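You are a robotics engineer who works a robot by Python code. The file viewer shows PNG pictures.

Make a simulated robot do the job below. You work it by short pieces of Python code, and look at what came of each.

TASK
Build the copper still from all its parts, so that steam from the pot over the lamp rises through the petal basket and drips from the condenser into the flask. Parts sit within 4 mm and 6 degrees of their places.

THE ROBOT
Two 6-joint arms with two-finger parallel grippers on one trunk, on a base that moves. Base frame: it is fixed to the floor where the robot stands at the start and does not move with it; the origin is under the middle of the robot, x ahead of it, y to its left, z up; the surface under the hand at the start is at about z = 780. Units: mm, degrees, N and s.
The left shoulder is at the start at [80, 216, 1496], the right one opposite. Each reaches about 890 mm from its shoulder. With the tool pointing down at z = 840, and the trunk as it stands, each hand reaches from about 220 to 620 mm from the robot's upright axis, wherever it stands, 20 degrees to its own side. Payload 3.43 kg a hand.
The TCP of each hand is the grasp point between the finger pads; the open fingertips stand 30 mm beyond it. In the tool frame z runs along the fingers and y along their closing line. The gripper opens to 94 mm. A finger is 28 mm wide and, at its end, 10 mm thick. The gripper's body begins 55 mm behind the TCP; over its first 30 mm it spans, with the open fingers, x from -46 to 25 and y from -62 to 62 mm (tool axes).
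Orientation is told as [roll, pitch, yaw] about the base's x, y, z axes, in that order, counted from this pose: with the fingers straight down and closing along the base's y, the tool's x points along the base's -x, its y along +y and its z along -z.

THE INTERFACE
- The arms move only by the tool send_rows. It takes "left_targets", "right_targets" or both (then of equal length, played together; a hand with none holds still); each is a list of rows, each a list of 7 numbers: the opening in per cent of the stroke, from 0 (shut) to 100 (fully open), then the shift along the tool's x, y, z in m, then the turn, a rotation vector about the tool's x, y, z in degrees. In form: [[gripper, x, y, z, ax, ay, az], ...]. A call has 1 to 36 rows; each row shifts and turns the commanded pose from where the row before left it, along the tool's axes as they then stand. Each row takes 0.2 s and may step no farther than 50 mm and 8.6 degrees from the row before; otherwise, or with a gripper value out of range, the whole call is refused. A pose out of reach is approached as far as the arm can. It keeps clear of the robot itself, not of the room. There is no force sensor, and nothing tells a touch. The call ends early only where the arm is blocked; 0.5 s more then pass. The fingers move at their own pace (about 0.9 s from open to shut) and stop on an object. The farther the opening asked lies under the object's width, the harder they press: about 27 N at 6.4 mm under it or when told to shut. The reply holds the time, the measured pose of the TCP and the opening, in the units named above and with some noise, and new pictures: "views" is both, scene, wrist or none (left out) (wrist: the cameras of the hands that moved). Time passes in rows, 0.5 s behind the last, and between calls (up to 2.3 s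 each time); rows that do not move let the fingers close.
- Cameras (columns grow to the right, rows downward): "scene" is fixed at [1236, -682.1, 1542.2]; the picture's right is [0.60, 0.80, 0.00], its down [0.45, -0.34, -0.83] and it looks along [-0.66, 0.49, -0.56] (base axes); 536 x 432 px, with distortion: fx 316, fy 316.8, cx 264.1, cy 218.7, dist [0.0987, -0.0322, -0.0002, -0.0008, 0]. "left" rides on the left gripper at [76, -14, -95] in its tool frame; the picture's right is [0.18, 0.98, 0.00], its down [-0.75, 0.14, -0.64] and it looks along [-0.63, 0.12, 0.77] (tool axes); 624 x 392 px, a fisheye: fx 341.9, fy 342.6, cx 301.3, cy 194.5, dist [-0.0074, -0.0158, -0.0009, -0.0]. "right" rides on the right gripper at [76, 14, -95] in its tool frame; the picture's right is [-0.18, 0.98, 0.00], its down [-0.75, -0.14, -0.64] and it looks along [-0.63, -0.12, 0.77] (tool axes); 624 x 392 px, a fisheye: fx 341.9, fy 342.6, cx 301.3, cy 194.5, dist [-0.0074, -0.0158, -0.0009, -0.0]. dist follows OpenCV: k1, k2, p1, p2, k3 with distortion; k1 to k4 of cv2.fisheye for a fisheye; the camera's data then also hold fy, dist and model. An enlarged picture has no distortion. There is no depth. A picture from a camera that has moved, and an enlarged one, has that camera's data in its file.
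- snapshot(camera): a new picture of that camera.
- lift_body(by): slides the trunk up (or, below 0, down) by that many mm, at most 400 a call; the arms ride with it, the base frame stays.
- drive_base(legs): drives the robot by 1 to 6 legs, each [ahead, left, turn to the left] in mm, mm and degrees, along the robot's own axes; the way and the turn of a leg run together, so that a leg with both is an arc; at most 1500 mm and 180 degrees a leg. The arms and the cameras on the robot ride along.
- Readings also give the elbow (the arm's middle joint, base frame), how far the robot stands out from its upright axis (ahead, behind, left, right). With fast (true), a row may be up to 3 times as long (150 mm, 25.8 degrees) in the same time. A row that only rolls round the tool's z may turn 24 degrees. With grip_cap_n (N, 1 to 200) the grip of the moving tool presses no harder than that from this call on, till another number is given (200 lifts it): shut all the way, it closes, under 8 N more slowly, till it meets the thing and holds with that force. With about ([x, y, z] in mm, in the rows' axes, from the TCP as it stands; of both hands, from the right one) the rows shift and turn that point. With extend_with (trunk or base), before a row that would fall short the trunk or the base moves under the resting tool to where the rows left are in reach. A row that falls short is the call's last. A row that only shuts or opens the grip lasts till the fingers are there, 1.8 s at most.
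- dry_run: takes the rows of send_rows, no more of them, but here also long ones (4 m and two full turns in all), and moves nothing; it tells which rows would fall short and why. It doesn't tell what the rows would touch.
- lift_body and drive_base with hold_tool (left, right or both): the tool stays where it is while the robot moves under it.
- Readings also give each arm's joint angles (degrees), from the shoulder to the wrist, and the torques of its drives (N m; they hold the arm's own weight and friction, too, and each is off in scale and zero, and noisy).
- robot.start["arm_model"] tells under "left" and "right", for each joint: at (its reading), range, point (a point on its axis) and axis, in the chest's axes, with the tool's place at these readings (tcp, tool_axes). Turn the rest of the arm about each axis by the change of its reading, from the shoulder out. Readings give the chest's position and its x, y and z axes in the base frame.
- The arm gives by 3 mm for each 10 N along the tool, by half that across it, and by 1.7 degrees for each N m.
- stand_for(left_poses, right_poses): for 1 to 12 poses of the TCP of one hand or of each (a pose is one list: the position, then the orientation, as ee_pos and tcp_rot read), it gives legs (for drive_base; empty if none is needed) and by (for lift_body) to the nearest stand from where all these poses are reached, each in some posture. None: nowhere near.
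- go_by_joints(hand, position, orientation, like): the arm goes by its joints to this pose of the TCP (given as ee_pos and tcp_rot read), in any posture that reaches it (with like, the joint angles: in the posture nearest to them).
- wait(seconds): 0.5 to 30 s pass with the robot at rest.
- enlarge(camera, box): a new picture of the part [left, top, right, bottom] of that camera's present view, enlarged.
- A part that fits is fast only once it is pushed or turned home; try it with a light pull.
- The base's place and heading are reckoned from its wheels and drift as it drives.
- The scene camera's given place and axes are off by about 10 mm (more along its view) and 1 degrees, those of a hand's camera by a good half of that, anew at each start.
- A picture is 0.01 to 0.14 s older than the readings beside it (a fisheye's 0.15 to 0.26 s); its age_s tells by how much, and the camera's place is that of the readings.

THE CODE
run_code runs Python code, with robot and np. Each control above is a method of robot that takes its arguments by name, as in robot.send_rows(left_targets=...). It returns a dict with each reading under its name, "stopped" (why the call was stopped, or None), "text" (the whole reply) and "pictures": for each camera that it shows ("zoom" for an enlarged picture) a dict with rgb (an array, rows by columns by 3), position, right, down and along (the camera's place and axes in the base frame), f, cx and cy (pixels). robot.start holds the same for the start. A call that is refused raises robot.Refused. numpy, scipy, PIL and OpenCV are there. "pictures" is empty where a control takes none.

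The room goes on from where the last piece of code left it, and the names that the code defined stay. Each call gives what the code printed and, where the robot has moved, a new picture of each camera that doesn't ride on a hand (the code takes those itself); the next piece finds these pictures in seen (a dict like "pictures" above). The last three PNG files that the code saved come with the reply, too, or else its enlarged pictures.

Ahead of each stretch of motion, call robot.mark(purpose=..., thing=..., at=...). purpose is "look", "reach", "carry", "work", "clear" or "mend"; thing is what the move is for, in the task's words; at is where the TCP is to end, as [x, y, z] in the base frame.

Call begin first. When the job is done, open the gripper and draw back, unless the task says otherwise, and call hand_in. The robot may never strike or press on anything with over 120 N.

Request:
begin()

```text
The code runs in /workdir/runs/start0.
t: 0.0
left_ee_pos: [636.3, 169.3, 1131.5]
left_tcp_rot: [0.0, 0.0, 0.1]
left_opening: 94.0
left_joint angles: [-4.9, 38.5, 0.0, 76.8, 0.0, -115.2, 4.9]
left_joint torques: [-0.33, 18.55, 0.11, 5.01, 0.11, 0.13, -0.26]
left_elbow: [333.8, 196.2, 1236.1]
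right_ee_pos: [398.3, -295.3, 1007.9]
right_tcp_rot: [0.0, 0.0, 0.1]
right_opening: 93.9
right_joint angles: [14.2, -2.9, 0.0, 114.3, 0.0, -111.4, -14.2]
right_joint torques: [-0.6, 8.66, -0.56, 7.18, 0.08, -0.03, -0.02]
right_elbow: [96.6, -223.1, 1133.3]
trunk travel left (down, up): [-827.0, 13.0]
robot x, y, heading: [-0.8, -1.2, 0.2]
stands out: [682.0, 332.0, 304.0, 358.0]
chest position: [0.2, -0.4, 1495.9]
chest axes: [[1.0, 0.0, -0.0002], [0.0, 1.0, 0.0], [0.0002, 0.0, 1.0]]
at 0 s; pictures: scene
```

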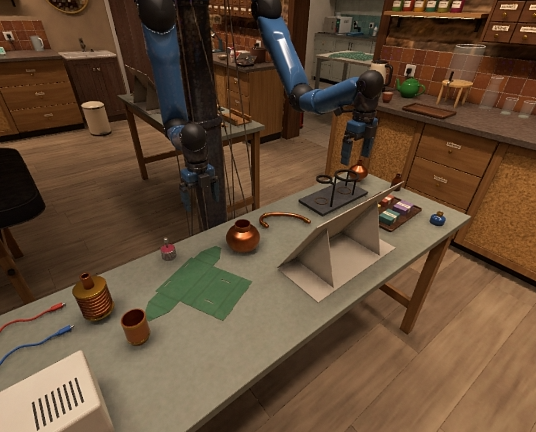

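```python
import numpy as np, cv2
from PIL import Image
print(robot.start.keys())
print(robot.start['arm_model'])
print(robot.start['text'])
def save(p,name,s=1):
    im=Image.fromarray(p['rgb'].astype(np.uint8))
    if s!=1: im=im.resize((int(im.width*s),int(im.height*s)),Image.LANCZOS)
    im.save(name)
L0=robot.snapshot(camera='left')['pictures']['left']
R0=robot.snapshot(camera='right')['pictures']['right']
print({k:v for k,v in L0.items() if k!='rgb'})
z=robot.enlarge(camera='scene',box=[220,130,460,320])
Z0=z['pictures']['zoom']
print(Z0['rgb'].shape,{k:v for k,v in Z0.items() if k!='rgb'})
save(L0,'l.png',2);save(R0,'r.png',2);save(Z0,'z.png')
```

```text
dict_keys(['stopped', 'text', 't', 'left_ee_pos', 'left_tcp_rot', 'left_opening', 'left_joint angles', 'left_joint torques', 'left_elbow', 'right_ee_pos', 'right_tcp_rot', 'right_opening', 'right_joint angles', 'right_joint torques', 'right_elbow', 'trunk travel left (down, up)', 'robot x, y, heading', 'stands out', 'chest position', 'chest axes', 'pictures', 'arm_model'])
{'left': {'at': [-4.86, 38.46, 0.0, 76.77, 0.0, -115.17, 4.86], 'range': [[-107.0, 107.0], [-66.0, 124.0], [0.0, 0.0], [2.0, 147.0], [-164.0, 164.0], [-115.0, 115.0], [-172.0, 172.0]], 'point': [[79.6, 215.7, 102.1], [79.6, 215.7, 0.2], [147.0, 209.9, -84.9], [333.2, 194.1, -260.5], [440.5, 185.0, -250.6], [635.1, 168.4, -158.6], [635.2, 168.4, -228.6]], 'axis': [[-0.0002, 0.0, 1.0], [-0.0848, -0.9964, 0.0], [0.0, 0.0, 0.0], [-0.0848, -0.9964, 0.0], [-0.9013, 0.0767, -0.4264], [-0.0847, -0.9964, 0.0], [-0.0013, 0.0001, 1.0]], 'slides': [False, False, False, False, False, False, False], 'tcp': [635.4, 168.4, -363.6], 'tool_axes': [[-1.0, 0.0, -0.0013], [0.0, 1.0, -0.0001], [0.0013, -0.0001, -1.0]]}, 'right': {'at': [14.22, -2.86, 0.0, 114.26, -0.02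, -111.39, -14.24], 'range': [[-107.0, 107.0], [-66.0, 124.0], [0.0, 0.0], [2.0, 147.0], [-164.0, 164.0], [-115.0, 115.0], [-172.0, 172.0]], 'point': [[79.6, -215.6, 102.1], [79.6, -215.6, 0.2], [74.4, -214.3, -108.4], [98.0, -220.2, -363.6], [202.9, -246.8, -361.0], [397.7, -296.2, -282.1], [397.7, -296.2, -352.1]], 'axis': [[0.0002, 0.0, -1.0], [-0.2457, -0.9693, 0.0], [0.0, 0.0, 0.0], [-0.2457, -0.9693, 0.0], [0.9024, -0.2288, 0.3651], [-0.2459, -0.9693, 0.0004], [0.0004, -0.0005, -1.0]], 'slides': [False, False, False, False, False, False, False], 'tcp': [397.8, -296.3, -487.1], 'tool_axes': [[-1.0, -0.0001, -0.0004], [-0.0001, 1.0, -0.0005], [0.0004, -0.0005, -1.0]]}}
t: 0.0
left_ee_pos: [636.3, 169.3, 1131.5]
left_tcp_rot: [0.0, 0.0, 0.1]
left_opening: 94.0
left_joint angles: [-4.9, 38.5, 0.0, 76.8, 0.0, -115.2, 4.9]
left_joint torques: [-0.33, 18.55, 0.11, 5.01, 0.11, 0.13, -0.26]
left_elbow: [333.8, 196.2, 1236.1]
right_ee_pos: [398.3, -295.3, 1007.9]
right_tcp_rot: [0.0, 0.0, 0.1]
right_opening: 93.9
right_joint angles: [14.2, -2.9, 0.0, 114.3, 0.0, -111.4, -14.2]
right_joint torques: [-0.6, 8.66, -0.56, 7.18, 0.08, -0.03, -0.02]
right_elbow: [96.6, -223.1, 1133.3]
trunk travel left (down, up): [-827.0, 13.0]
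robot x, y, heading: [-0.8, -1.2, 0.2]
stands out: [682.0, 332.0, 304.0, 358.0]
chest position: [0.2, -0.4, 1495.9]
chest axes: [[1.0, 0.0, -0.0002], [0.0, 1.0, 0.0], [0.0002, 0.0, 1.0]]
{'position': array([ 558.7,  154.3, 1227.4]), 'right': array([-1.839e-01,  9.829e-01,  8.000e-04]), 'down': array([0.7537, 0.1405, 0.6421]), 'along': array([ 0.631 ,  0.1187, -0.7666]), 'f': 341.9, 'cx': 301.3, 'cy': 194.5, 'fy': 342.6, 'dist': array([-0.0074, -0.0158, -0.0009, -0.    ]), 'model': 'fisheye', 'age_s': 0.223}
(434, 536, 3) {'position': array([1236. , -682.1, 1542.2]), 'right': array([0.5955, 0.8034, 0.    ]), 'down': array([ 0.4537, -0.3363, -0.8252]), 'along': array([-0.663 ,  0.4914, -0.5648]), 'f': 723.1, 'cx': 100.6, 'cy': 202.7, 'age_s': 0.037}
at 0 s; pictures: l.png, r.png, z.png
```

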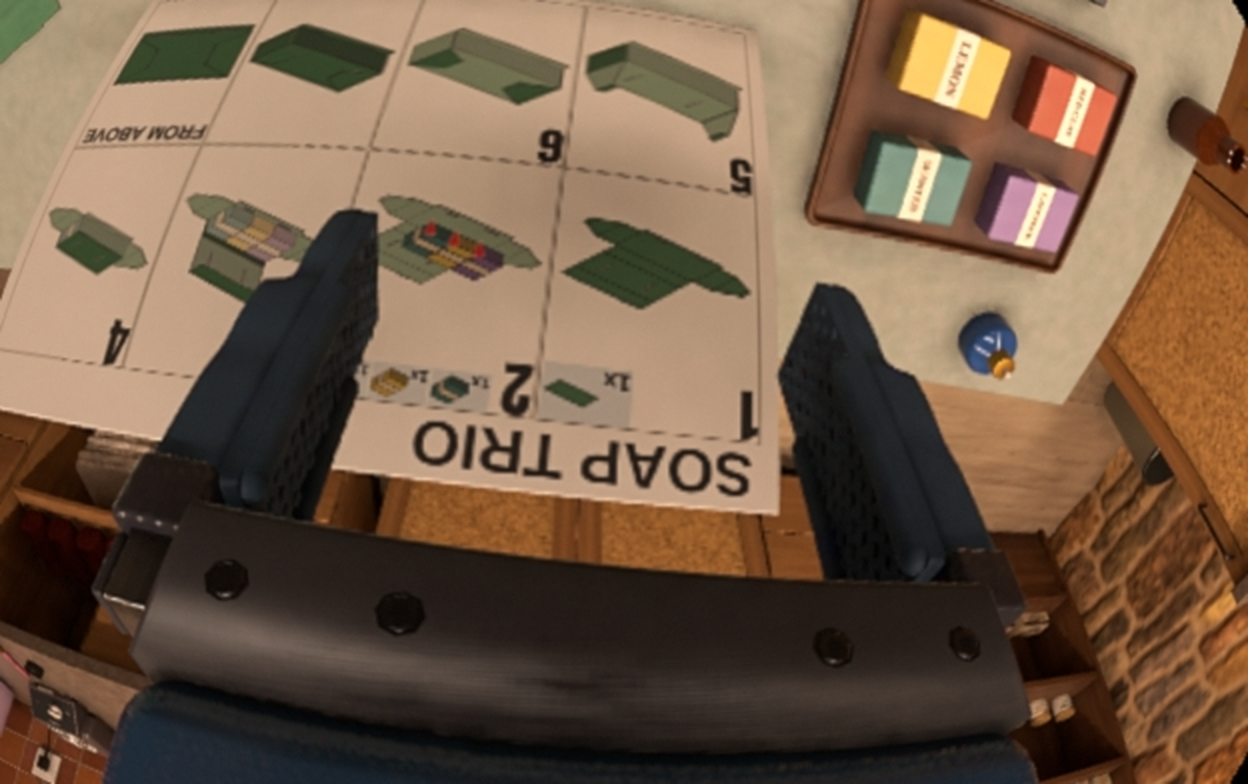

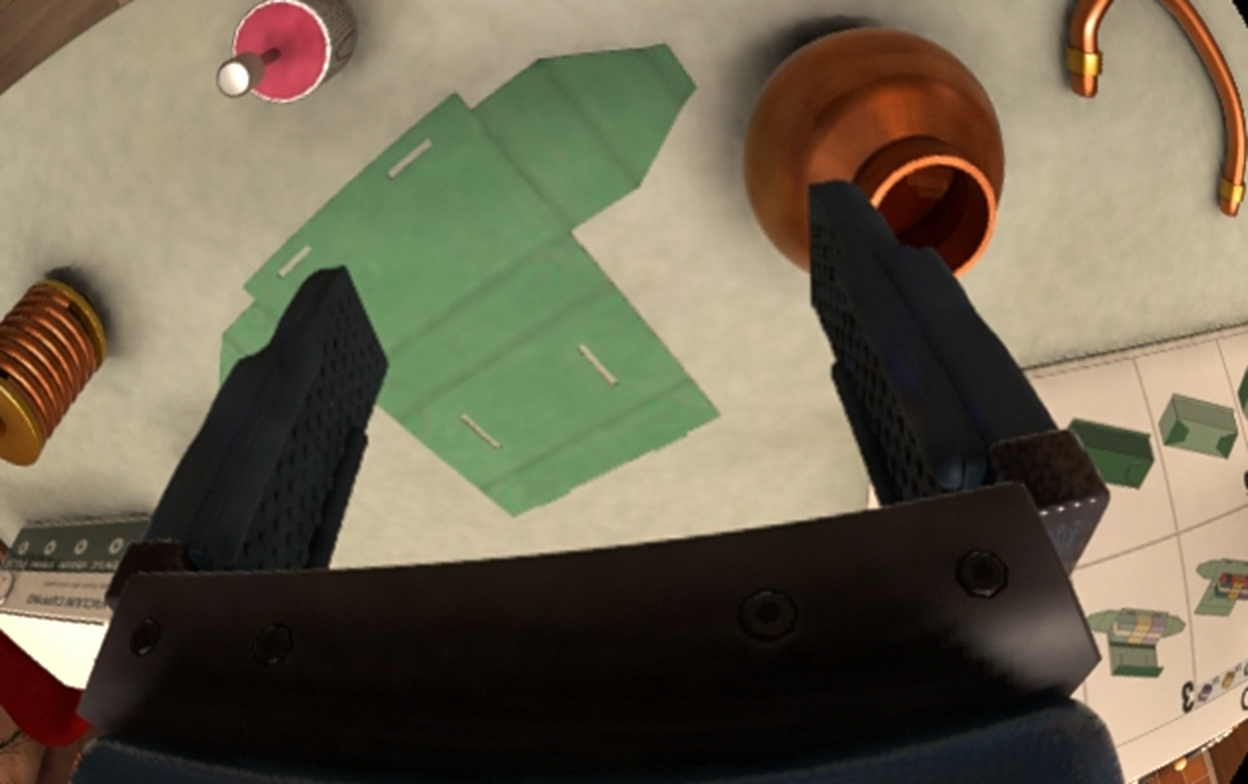

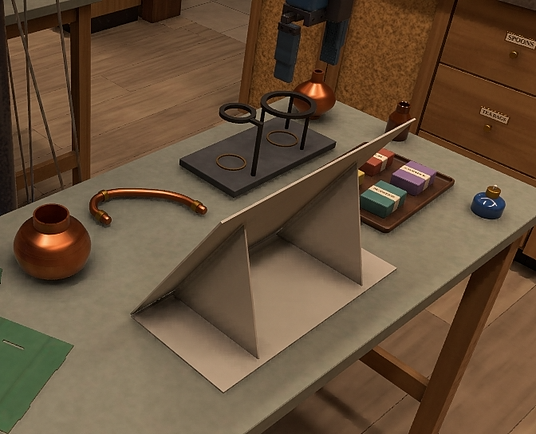

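```python
def zoom(cam,box,name=None,s=2):
    p=robot.enlarge(camera=cam,box=box)['pictures']['zoom']
    if name: save(p,name,s)
    return p
Z1=zoom('scene',[290,140,390,220],'a.png')
Z2=zoom('scene',[60,260,170,350],'b.png')
Z3=zoom('scene',[150,195,270,275],'c.png')
```

```text
at 0 s; pictures: a.png, b.png, c.png
```

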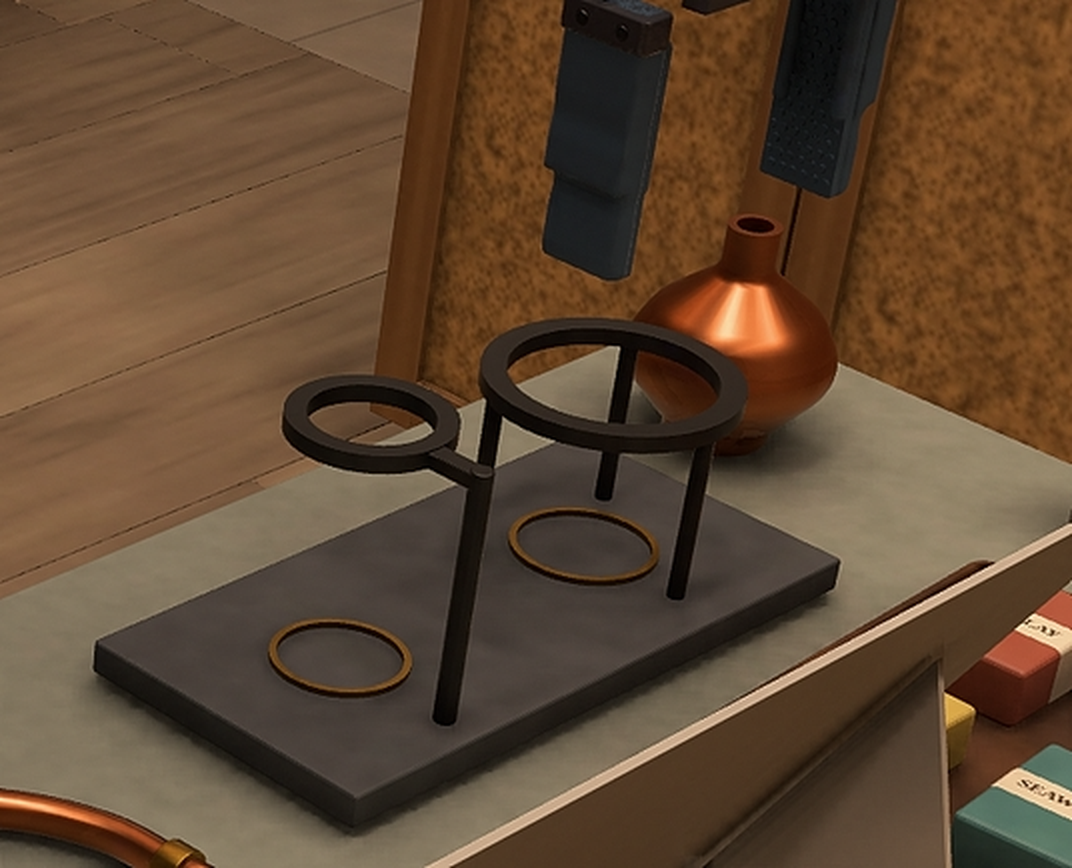

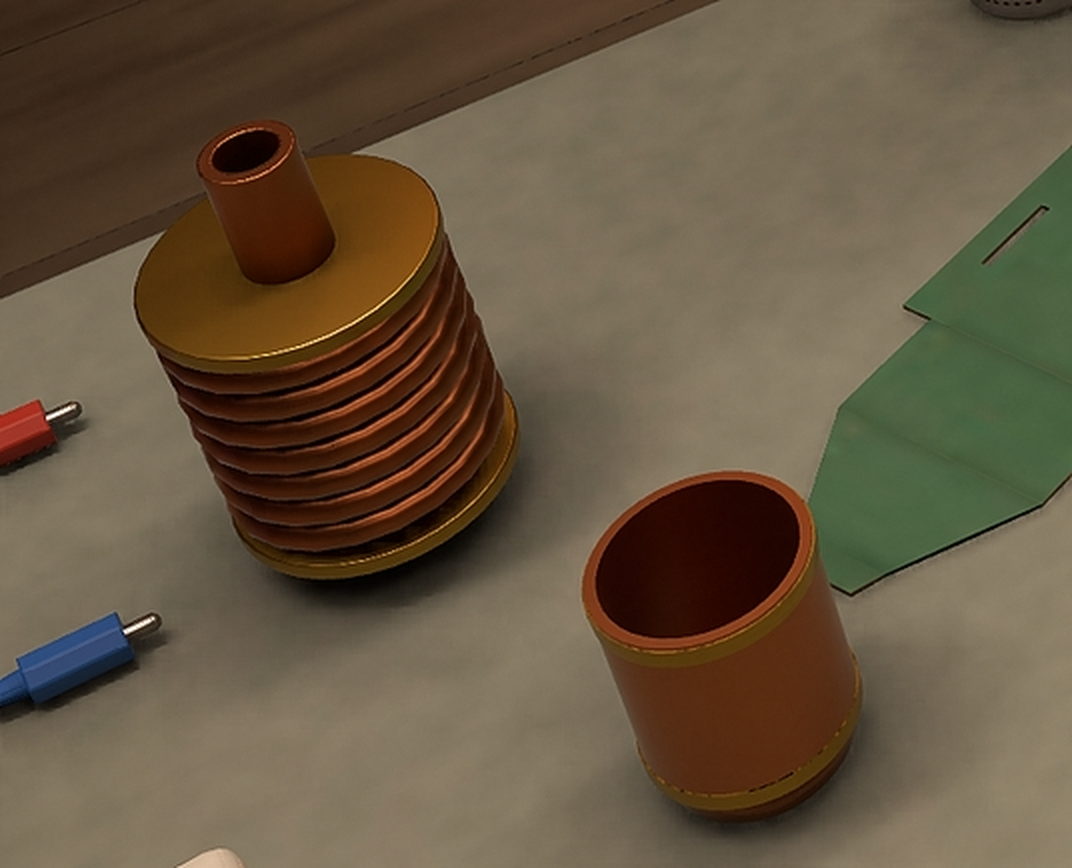

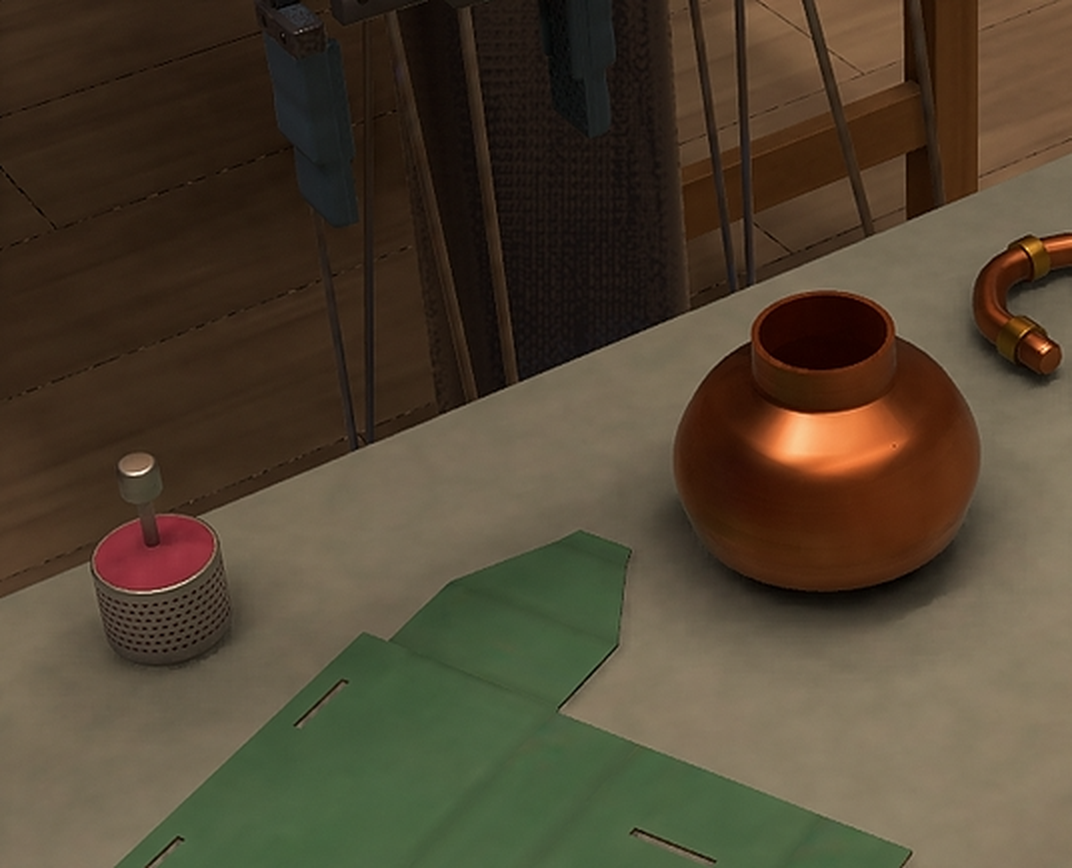

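```python
Z4=zoom('scene',[245,190,325,245],'a.png')
Z5=zoom('scene',[370,165,470,245],'b.png')
S0=robot.snapshot(camera='scene')['pictures']['scene']
save(S0,'c.png',2.5)
```

```text
at 0 s; pictures: a.png, b.png, c.png
```

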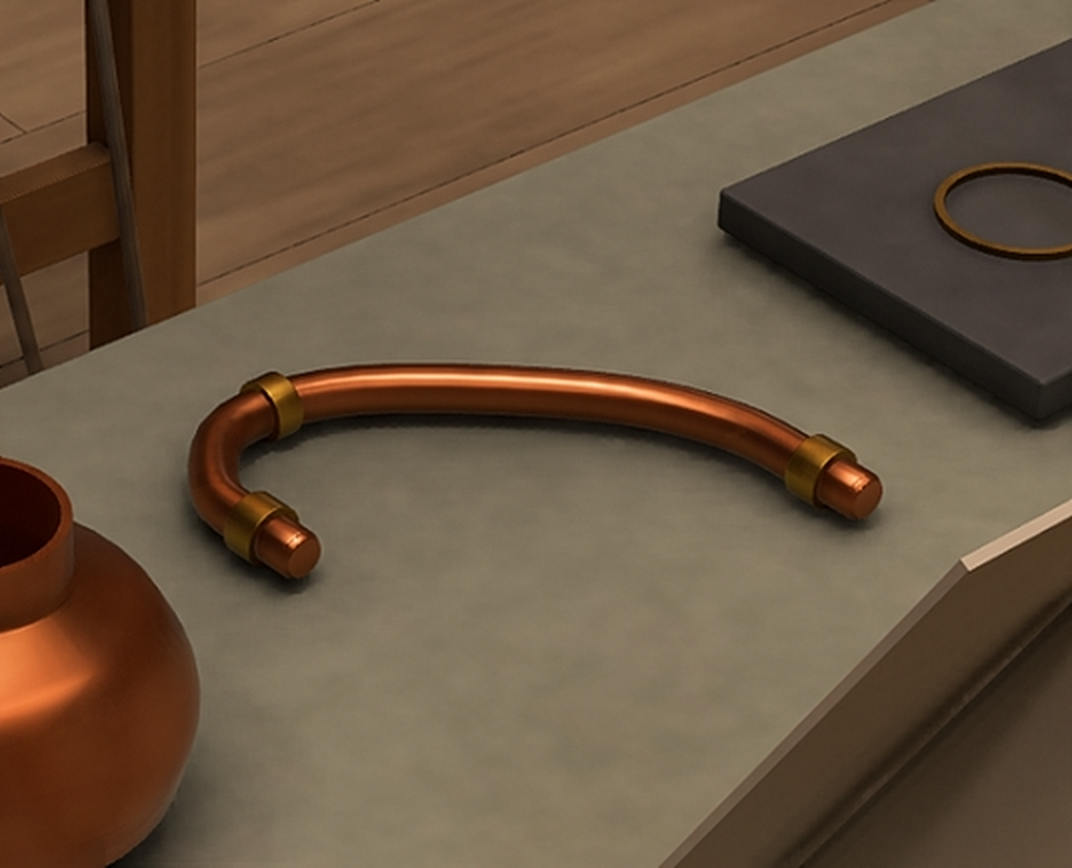

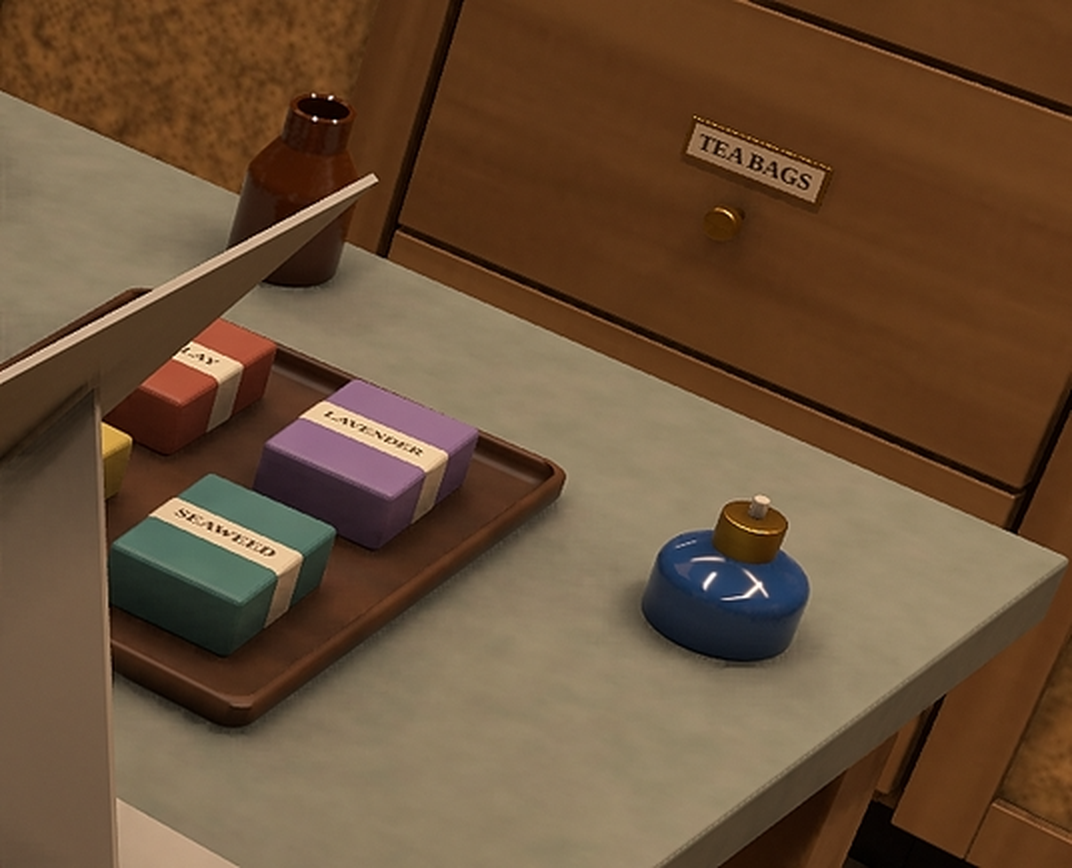

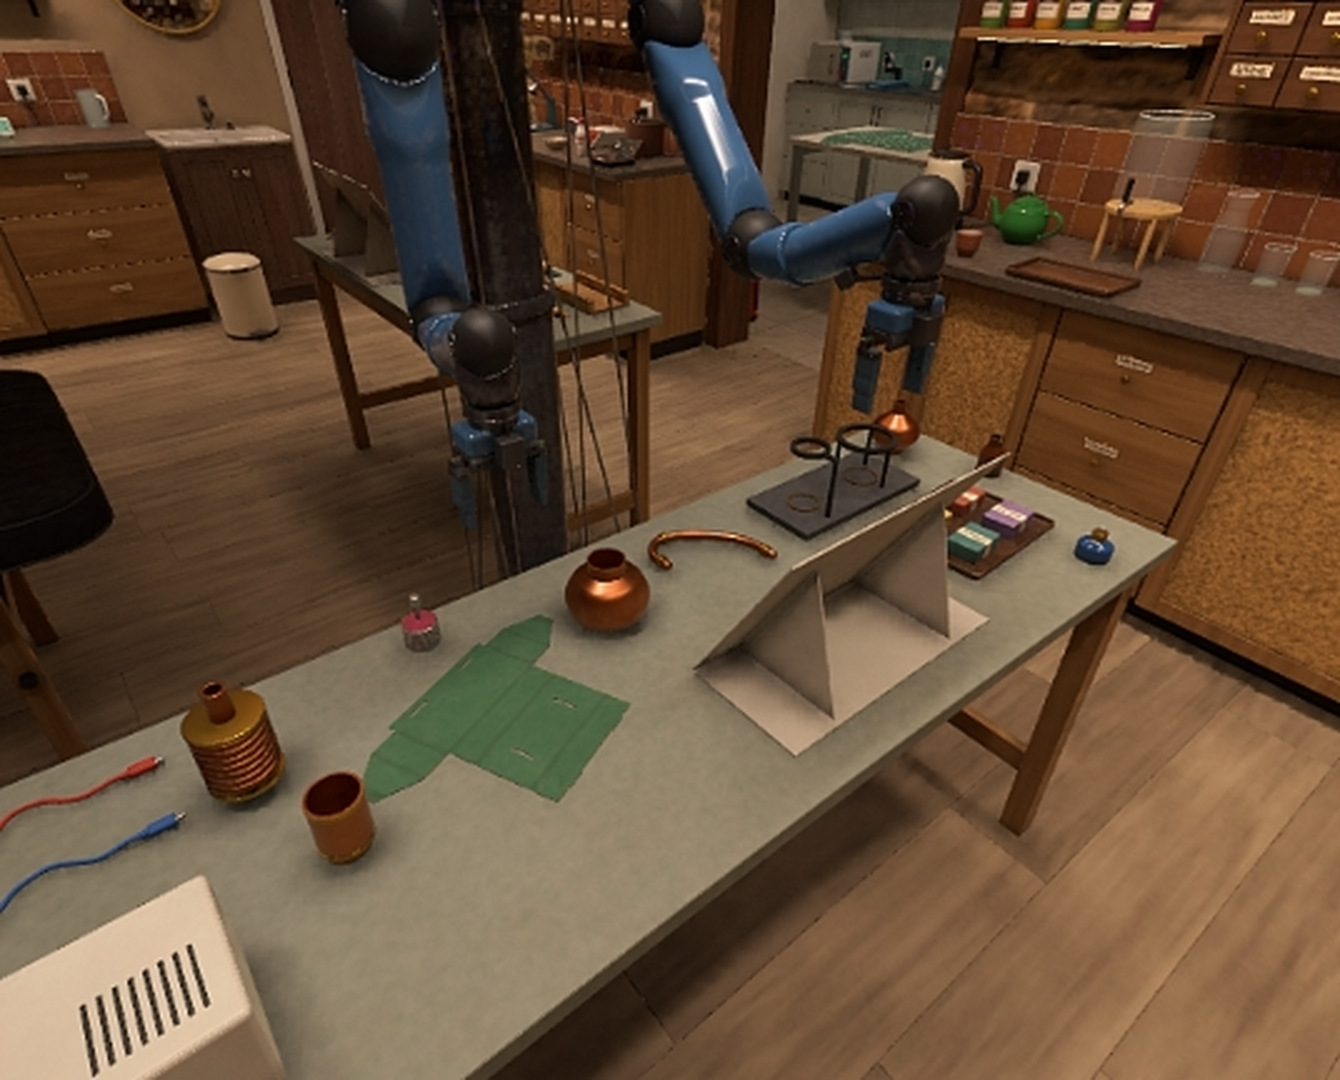

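```python
def ray(p,u,v):
    x=(u-p['cx'])/p['f']; y=(v-p['cy'])/p.get('fy',p['f'])
    if 'dist' in p and p.get('model') is not None:
        K=np.array([[p['f'],0,p['cx']],[0,p.get('fy',p['f']),p['cy']],[0,0,1.]])
        pt=np.array([[[u,v]]],float)
        if p['model']=='fisheye': x,y=cv2.fisheye.undistortPoints(pt,K,np.array(p['dist'],float))[0,0]
        else: x,y=cv2.undistortPoints(pt,K,np.array(p['dist'],float))[0,0]
    d=np.array(p['right'])*x+np.array(p['down'])*y+np.array(p['along'])
    return np.array(p['position'],float),d/np.linalg.norm(d)
def onz(p,u,v,z):
    o,d=ray(p,u,v); return o+d*(z-o[2])/d[2]
def proj(p,P):
    P=np.atleast_2d(np.array(P,float))-np.array(p['position'])
    c=np.stack([P@p['right'],P@p['down'],P@p['along']],1)
    K=np.array([[p['f'],0,p['cx']],[0,p.get('fy',p['f']),p['cy']],[0,0,1.]])
    if 'dist' in p and p.get('model') is not None:
        if p['model']=='fisheye':
            r=np.hypot(c[:,0],c[:,1]); th=np.arctan2(r,c[:,2]); k=p['dist']
            td=th*(1+k[0]*th**2+k[1]*th**4+k[2]*th**6+k[3]*th**8)
            s=td/np.maximum(r,1e-9)
            return np.stack([K[0,0]*c[:,0]*s+K[0,2],K[1,1]*c[:,1]*s+K[1,2]],1)
        return cv2.projectPoints(c,np.zeros(3),np.zeros(3),K,np.array(p['dist'],float))[0][:,0]
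    return np.stack([K[0,0]*c[:,0]/c[:,2]+K[0,2],K[1,1]*c[:,1]/c[:,2]+K[1,2]],1)
np.set_printoptions(precision=1,suppress=True)
print({k:v for k,v in S0.items() if k!='rgb'})
for Z in (Z1,Z2,Z3,Z4,Z5): print(Z['rgb'].shape,Z['f'],Z['cx'],Z['cy'])
def q(Z,u,v,z,s=2): return onz(Z,u/s-0.25,v/s-0.25,z)
print('plate corners bottom', q(Z1,95,670,780),q(Z1,357,822,780),q(Z1,836,587,780))
for z in (790,792,794):
  print('top',q(Z1,96,642,z),q(Z1,357,796,z),q(Z1,839,560,z),q(Z1,560,443,z))
print('flask ring',q(Z1,340,657,794),q(Z1,268,657,794),q(Z1,412,660,794))
print('lamp ring',q(Z1,584,545,794),q(Z1,510,540,794),q(Z1,660,550,794))
print('legs',q(Z1,444,718,792),q(Z1,676,594,792),q(Z1,604,494,792))
print('head',q(Z1,730,440,780))
print('cond',q(Z2,385,520,780),'col',q(Z2,755,750,780))
print('basket',q(Z3,170,628,780),'pot',q(Z3,825,535,780))
print('pipe',q(Z4,302,555,788),q(Z4,866,497,788),q(Z4,272,402,788))
print('lamp',q(Z5,722,615,780),'flask',q(Z5,290,258,780))
```

```text
{'position': array([1236. , -682.1, 1542.2]), 'right': array([0.6, 0.8, 0. ]), 'down': array([ 0.5, -0.3, -0.8]), 'along': array([-0.7,  0.5, -0.6]), 'f': 316.0, 'cx': 264.1, 'cy': 218.7, 'fy': 316.8, 'dist': array([ 0.1, -0. , -0. , -0. ,  0. ]), 'model': 'radial', 'age_s': 0.037}
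(434, 536, 3) 1720.1 -140.2 425.6
(434, 536, 3) 1552.6 977.8 -195.5
(434, 536, 3) 1428.7 509.3 143.8
(434, 536, 3) 2122.9 128.1 224.9
(434, 536, 3) 1738.8 -568.6 290.9
plate corners bottom [326.3 190.5 780. ] [475.2 196.8 780. ] [468.6 500.6 780. ]
top [321.4 194.6 790. ] [472.  198.5 790. ] [464.1 505.4 790. ] [315.  490.3 790. ]
top [323.8 192.3 792. ] [474.  196.2 792. ] [466.2 502.3 792. ] [317.4 487.2 792. ]
top [326.3 190.  794. ] [476.1 193.8 794. ] [468.2 499.1 794. ] [319.9 484.  794. ]
flask ring [396.4 264.1 794. ] [378.4 239.8 794. ] [416.1 286.6 794. ]
lamp ring [392.3 419.3 794. ] [369.7 396.4 794. ] [415.4 442.8 794. ]
legs [454.  266.4 792. ] [443.2 421.3 792. ] [363.4 465.6 792. ]
head [348.8 573.1 780. ]
cond [ 450.7 -695.   780. ] col [ 597.8 -631.9  780. ]
basket [ 332.4 -437.6  780. ] pot [ 440.1 -193.5  780. ]
pipe [404.1 -48.4 788. ] [483.5 110.4 788. ] [331.6  -5.7 788. ]
lamp [782.8 539.5 780. ] flask [515.7 649.6 780. ]
at 0 s; pictures: none, as the robot has not moved
```

```python
ZL=zoom('scene',[325,105,405,170],'a.png')
ZR=zoom('scene',[160,150,240,215],'b.png')
ZH=zoom('right',[60,60,520,320],'c.png')
print(ZH['rgb'].shape,{k:v for k,v in ZH.items() if k!='rgb'})
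for nm,Z,P in (('L',ZL,[636.3,169.3,1131.5]),('R',ZR,[398.3,-295.3,1007.9])):
    for sy in (-1,1):
        for sx in (-1,1):
            print(nm,sx,sy,[ (proj(Z,np.array(P)+[14*sx,yy*sy,-30])[0]+.25)*2 for yy in (47,57)])
```

```text
(624, 624, 3) {'position': array([ 322.5, -282.7, 1103.4]), 'right': array([0.2, 1. , 0. ]), 'down': array([ 0.8, -0.1,  0.6]), 'along': array([ 0.6, -0.1, -0.8]), 'f': 358.9, 'cx': 334.4, 'cy': 319.0, 'age_s': 0.255}
L -1 -1 [array([335.8, 759.3]), array([308.3, 769.5])]
L 1 -1 [array([425.5, 798.4]), array([397.9, 809. ])]
L -1 1 [array([582.3, 667.7]), array([607.3, 658.4])]
L 1 1 [array([672.4, 703.6]), array([697.5, 693.9])]
R -1 -1 [array([442.3, 775.3]), array([405.2, 788.3])]
R 1 -1 [array([493.9, 825.1]), array([456.4, 838.6])]
R -1 1 [array([775. , 658.7]), array([808.7, 646.9])]
R 1 1 [array([830.1, 704.4]), array([864.2, 692.2])]
at 0 s; pictures: a.png, b.png, c.png
```

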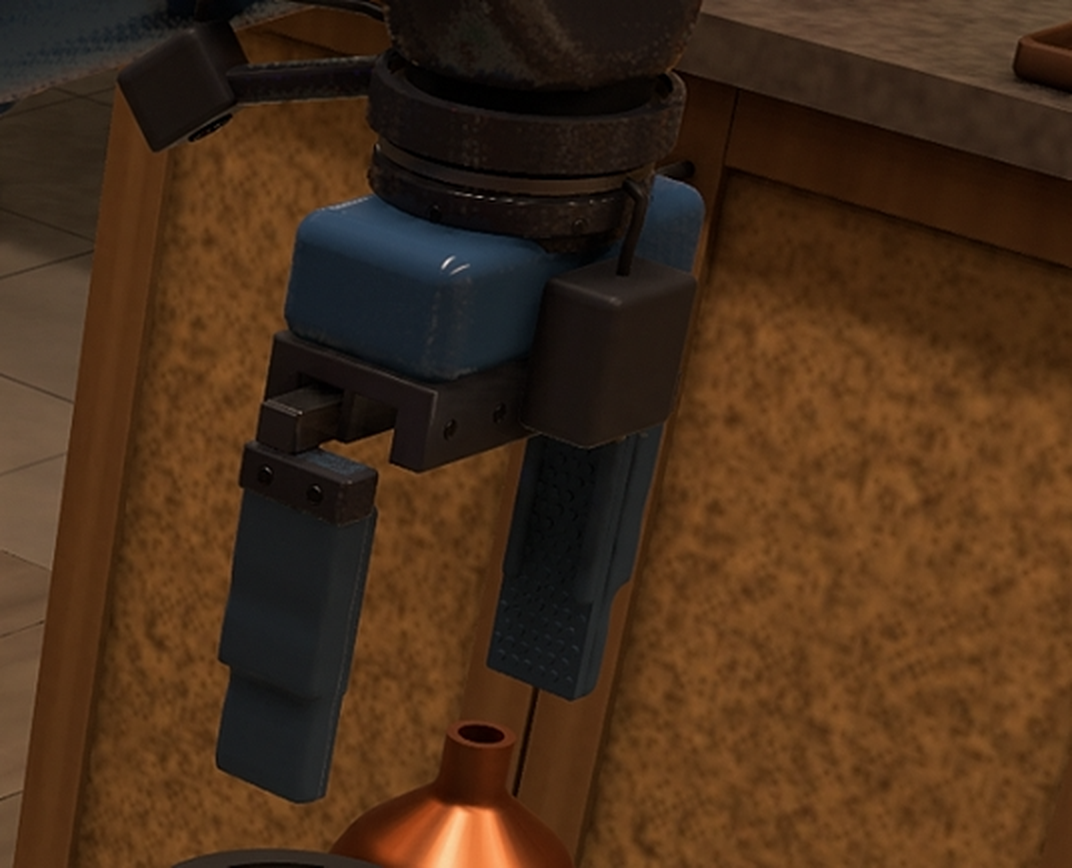

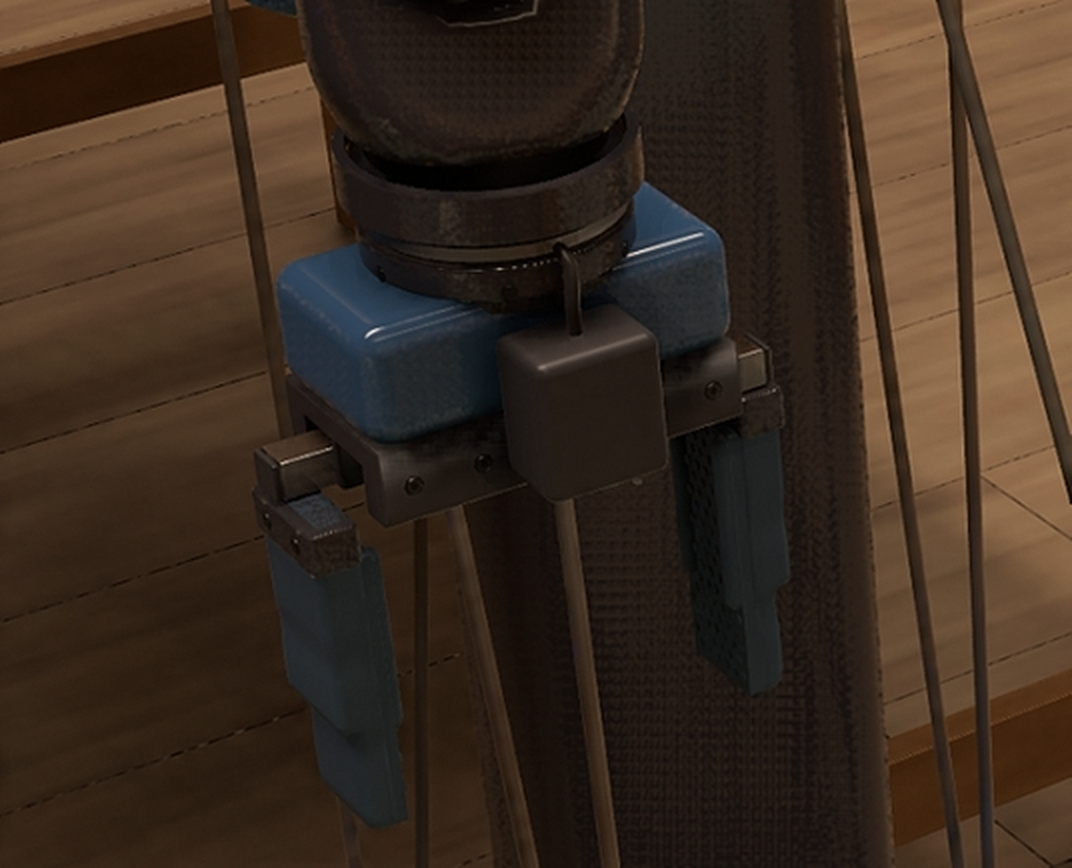

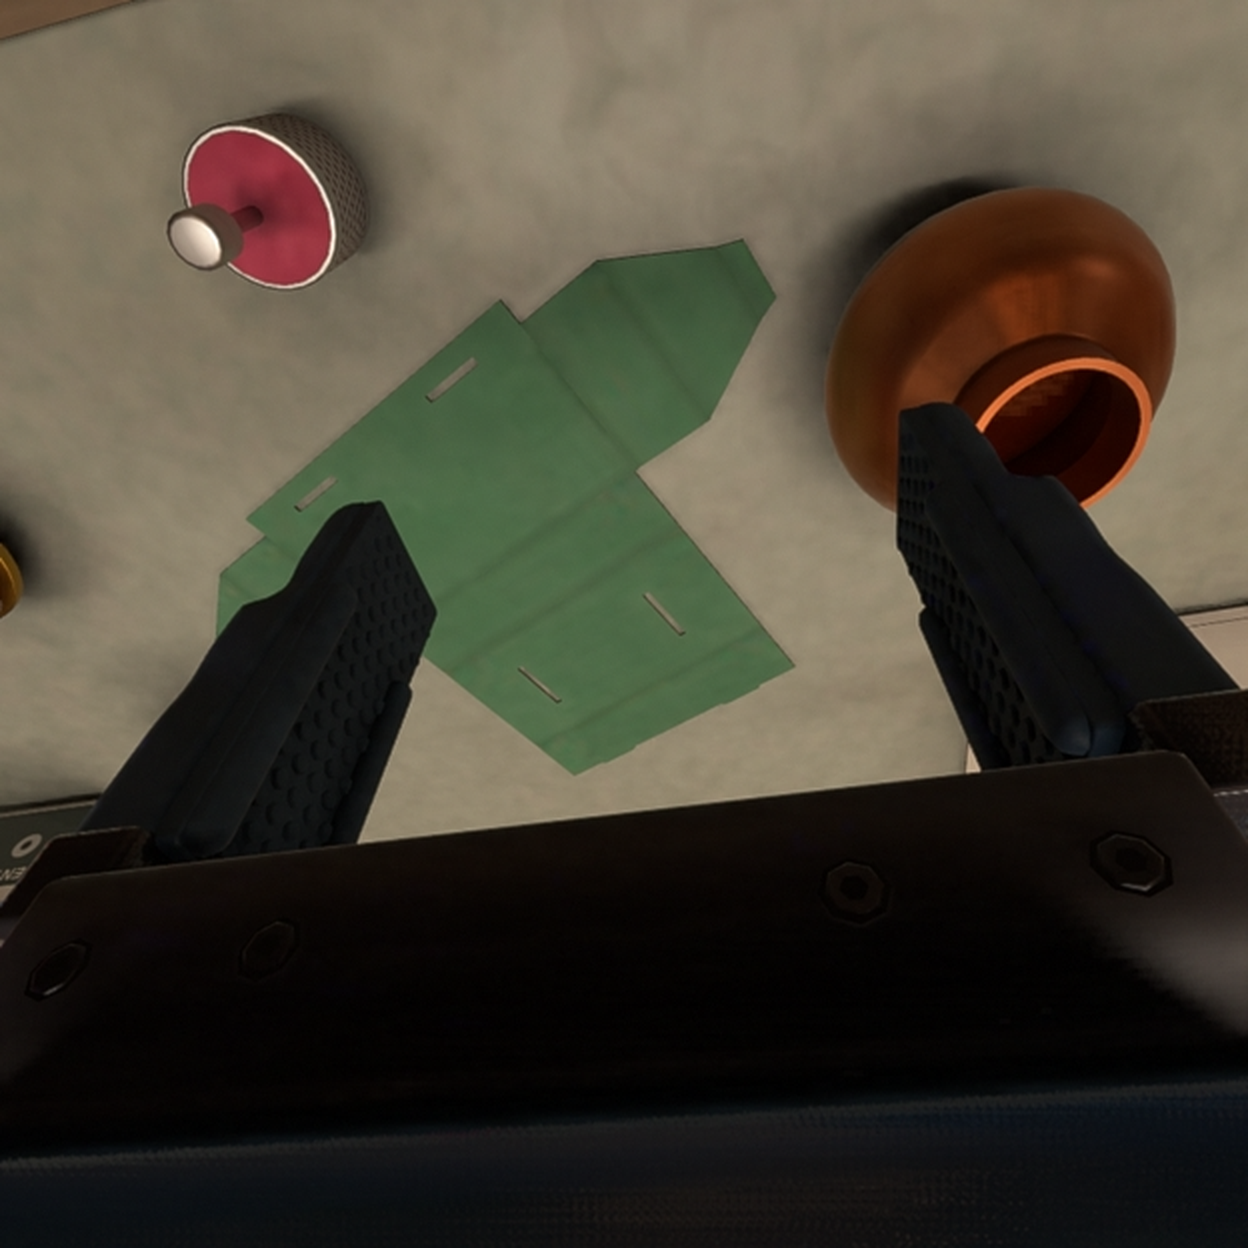

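```python
ZC=zoom('scene',[140,235,260,330],'a.png')
ZLH=zoom('left',[120,40,500,300],'b.png')
ZLT=zoom('left',[380,0,624,220],'c.png')
for Z in (ZC,ZLH,ZLT): print(Z['rgb'].shape,{k:v for k,v in Z.items() if k!='rgb'})
```

```text
(434, 536, 3) {'position': array([1236. , -682.1, 1542.2]), 'right': array([0.6, 0.8, 0. ]), 'down': array([ 0.5, -0.3, -0.8]), 'along': array([-0.7,  0.5, -0.6]), 'f': 1432.4, 'cx': 554.2, 'cy': -68.4, 'age_s': 0.037}
(624, 624, 3) {'position': array([ 558.7,  154.3, 1227.4]), 'right': array([-0.2,  1. ,  0. ]), 'down': array([0.8, 0.1, 0.6]), 'along': array([ 0.6,  0.1, -0.8]), 'f': 456.1, 'cx': 293.3, 'cy': 356.9, 'age_s': 0.223}
(624, 624, 3) {'position': array([ 558.7,  154.3, 1227.4]), 'right': array([-0.2,  1. ,  0. ]), 'down': array([0.8, 0.1, 0.6]), 'along': array([ 0.6,  0.1, -0.8]), 'f': 276.3, 'cx': 31.3, 'cy': 592.4, 'age_s': 0.223}
at 0 s; pictures: a.png, b.png, c.png
```

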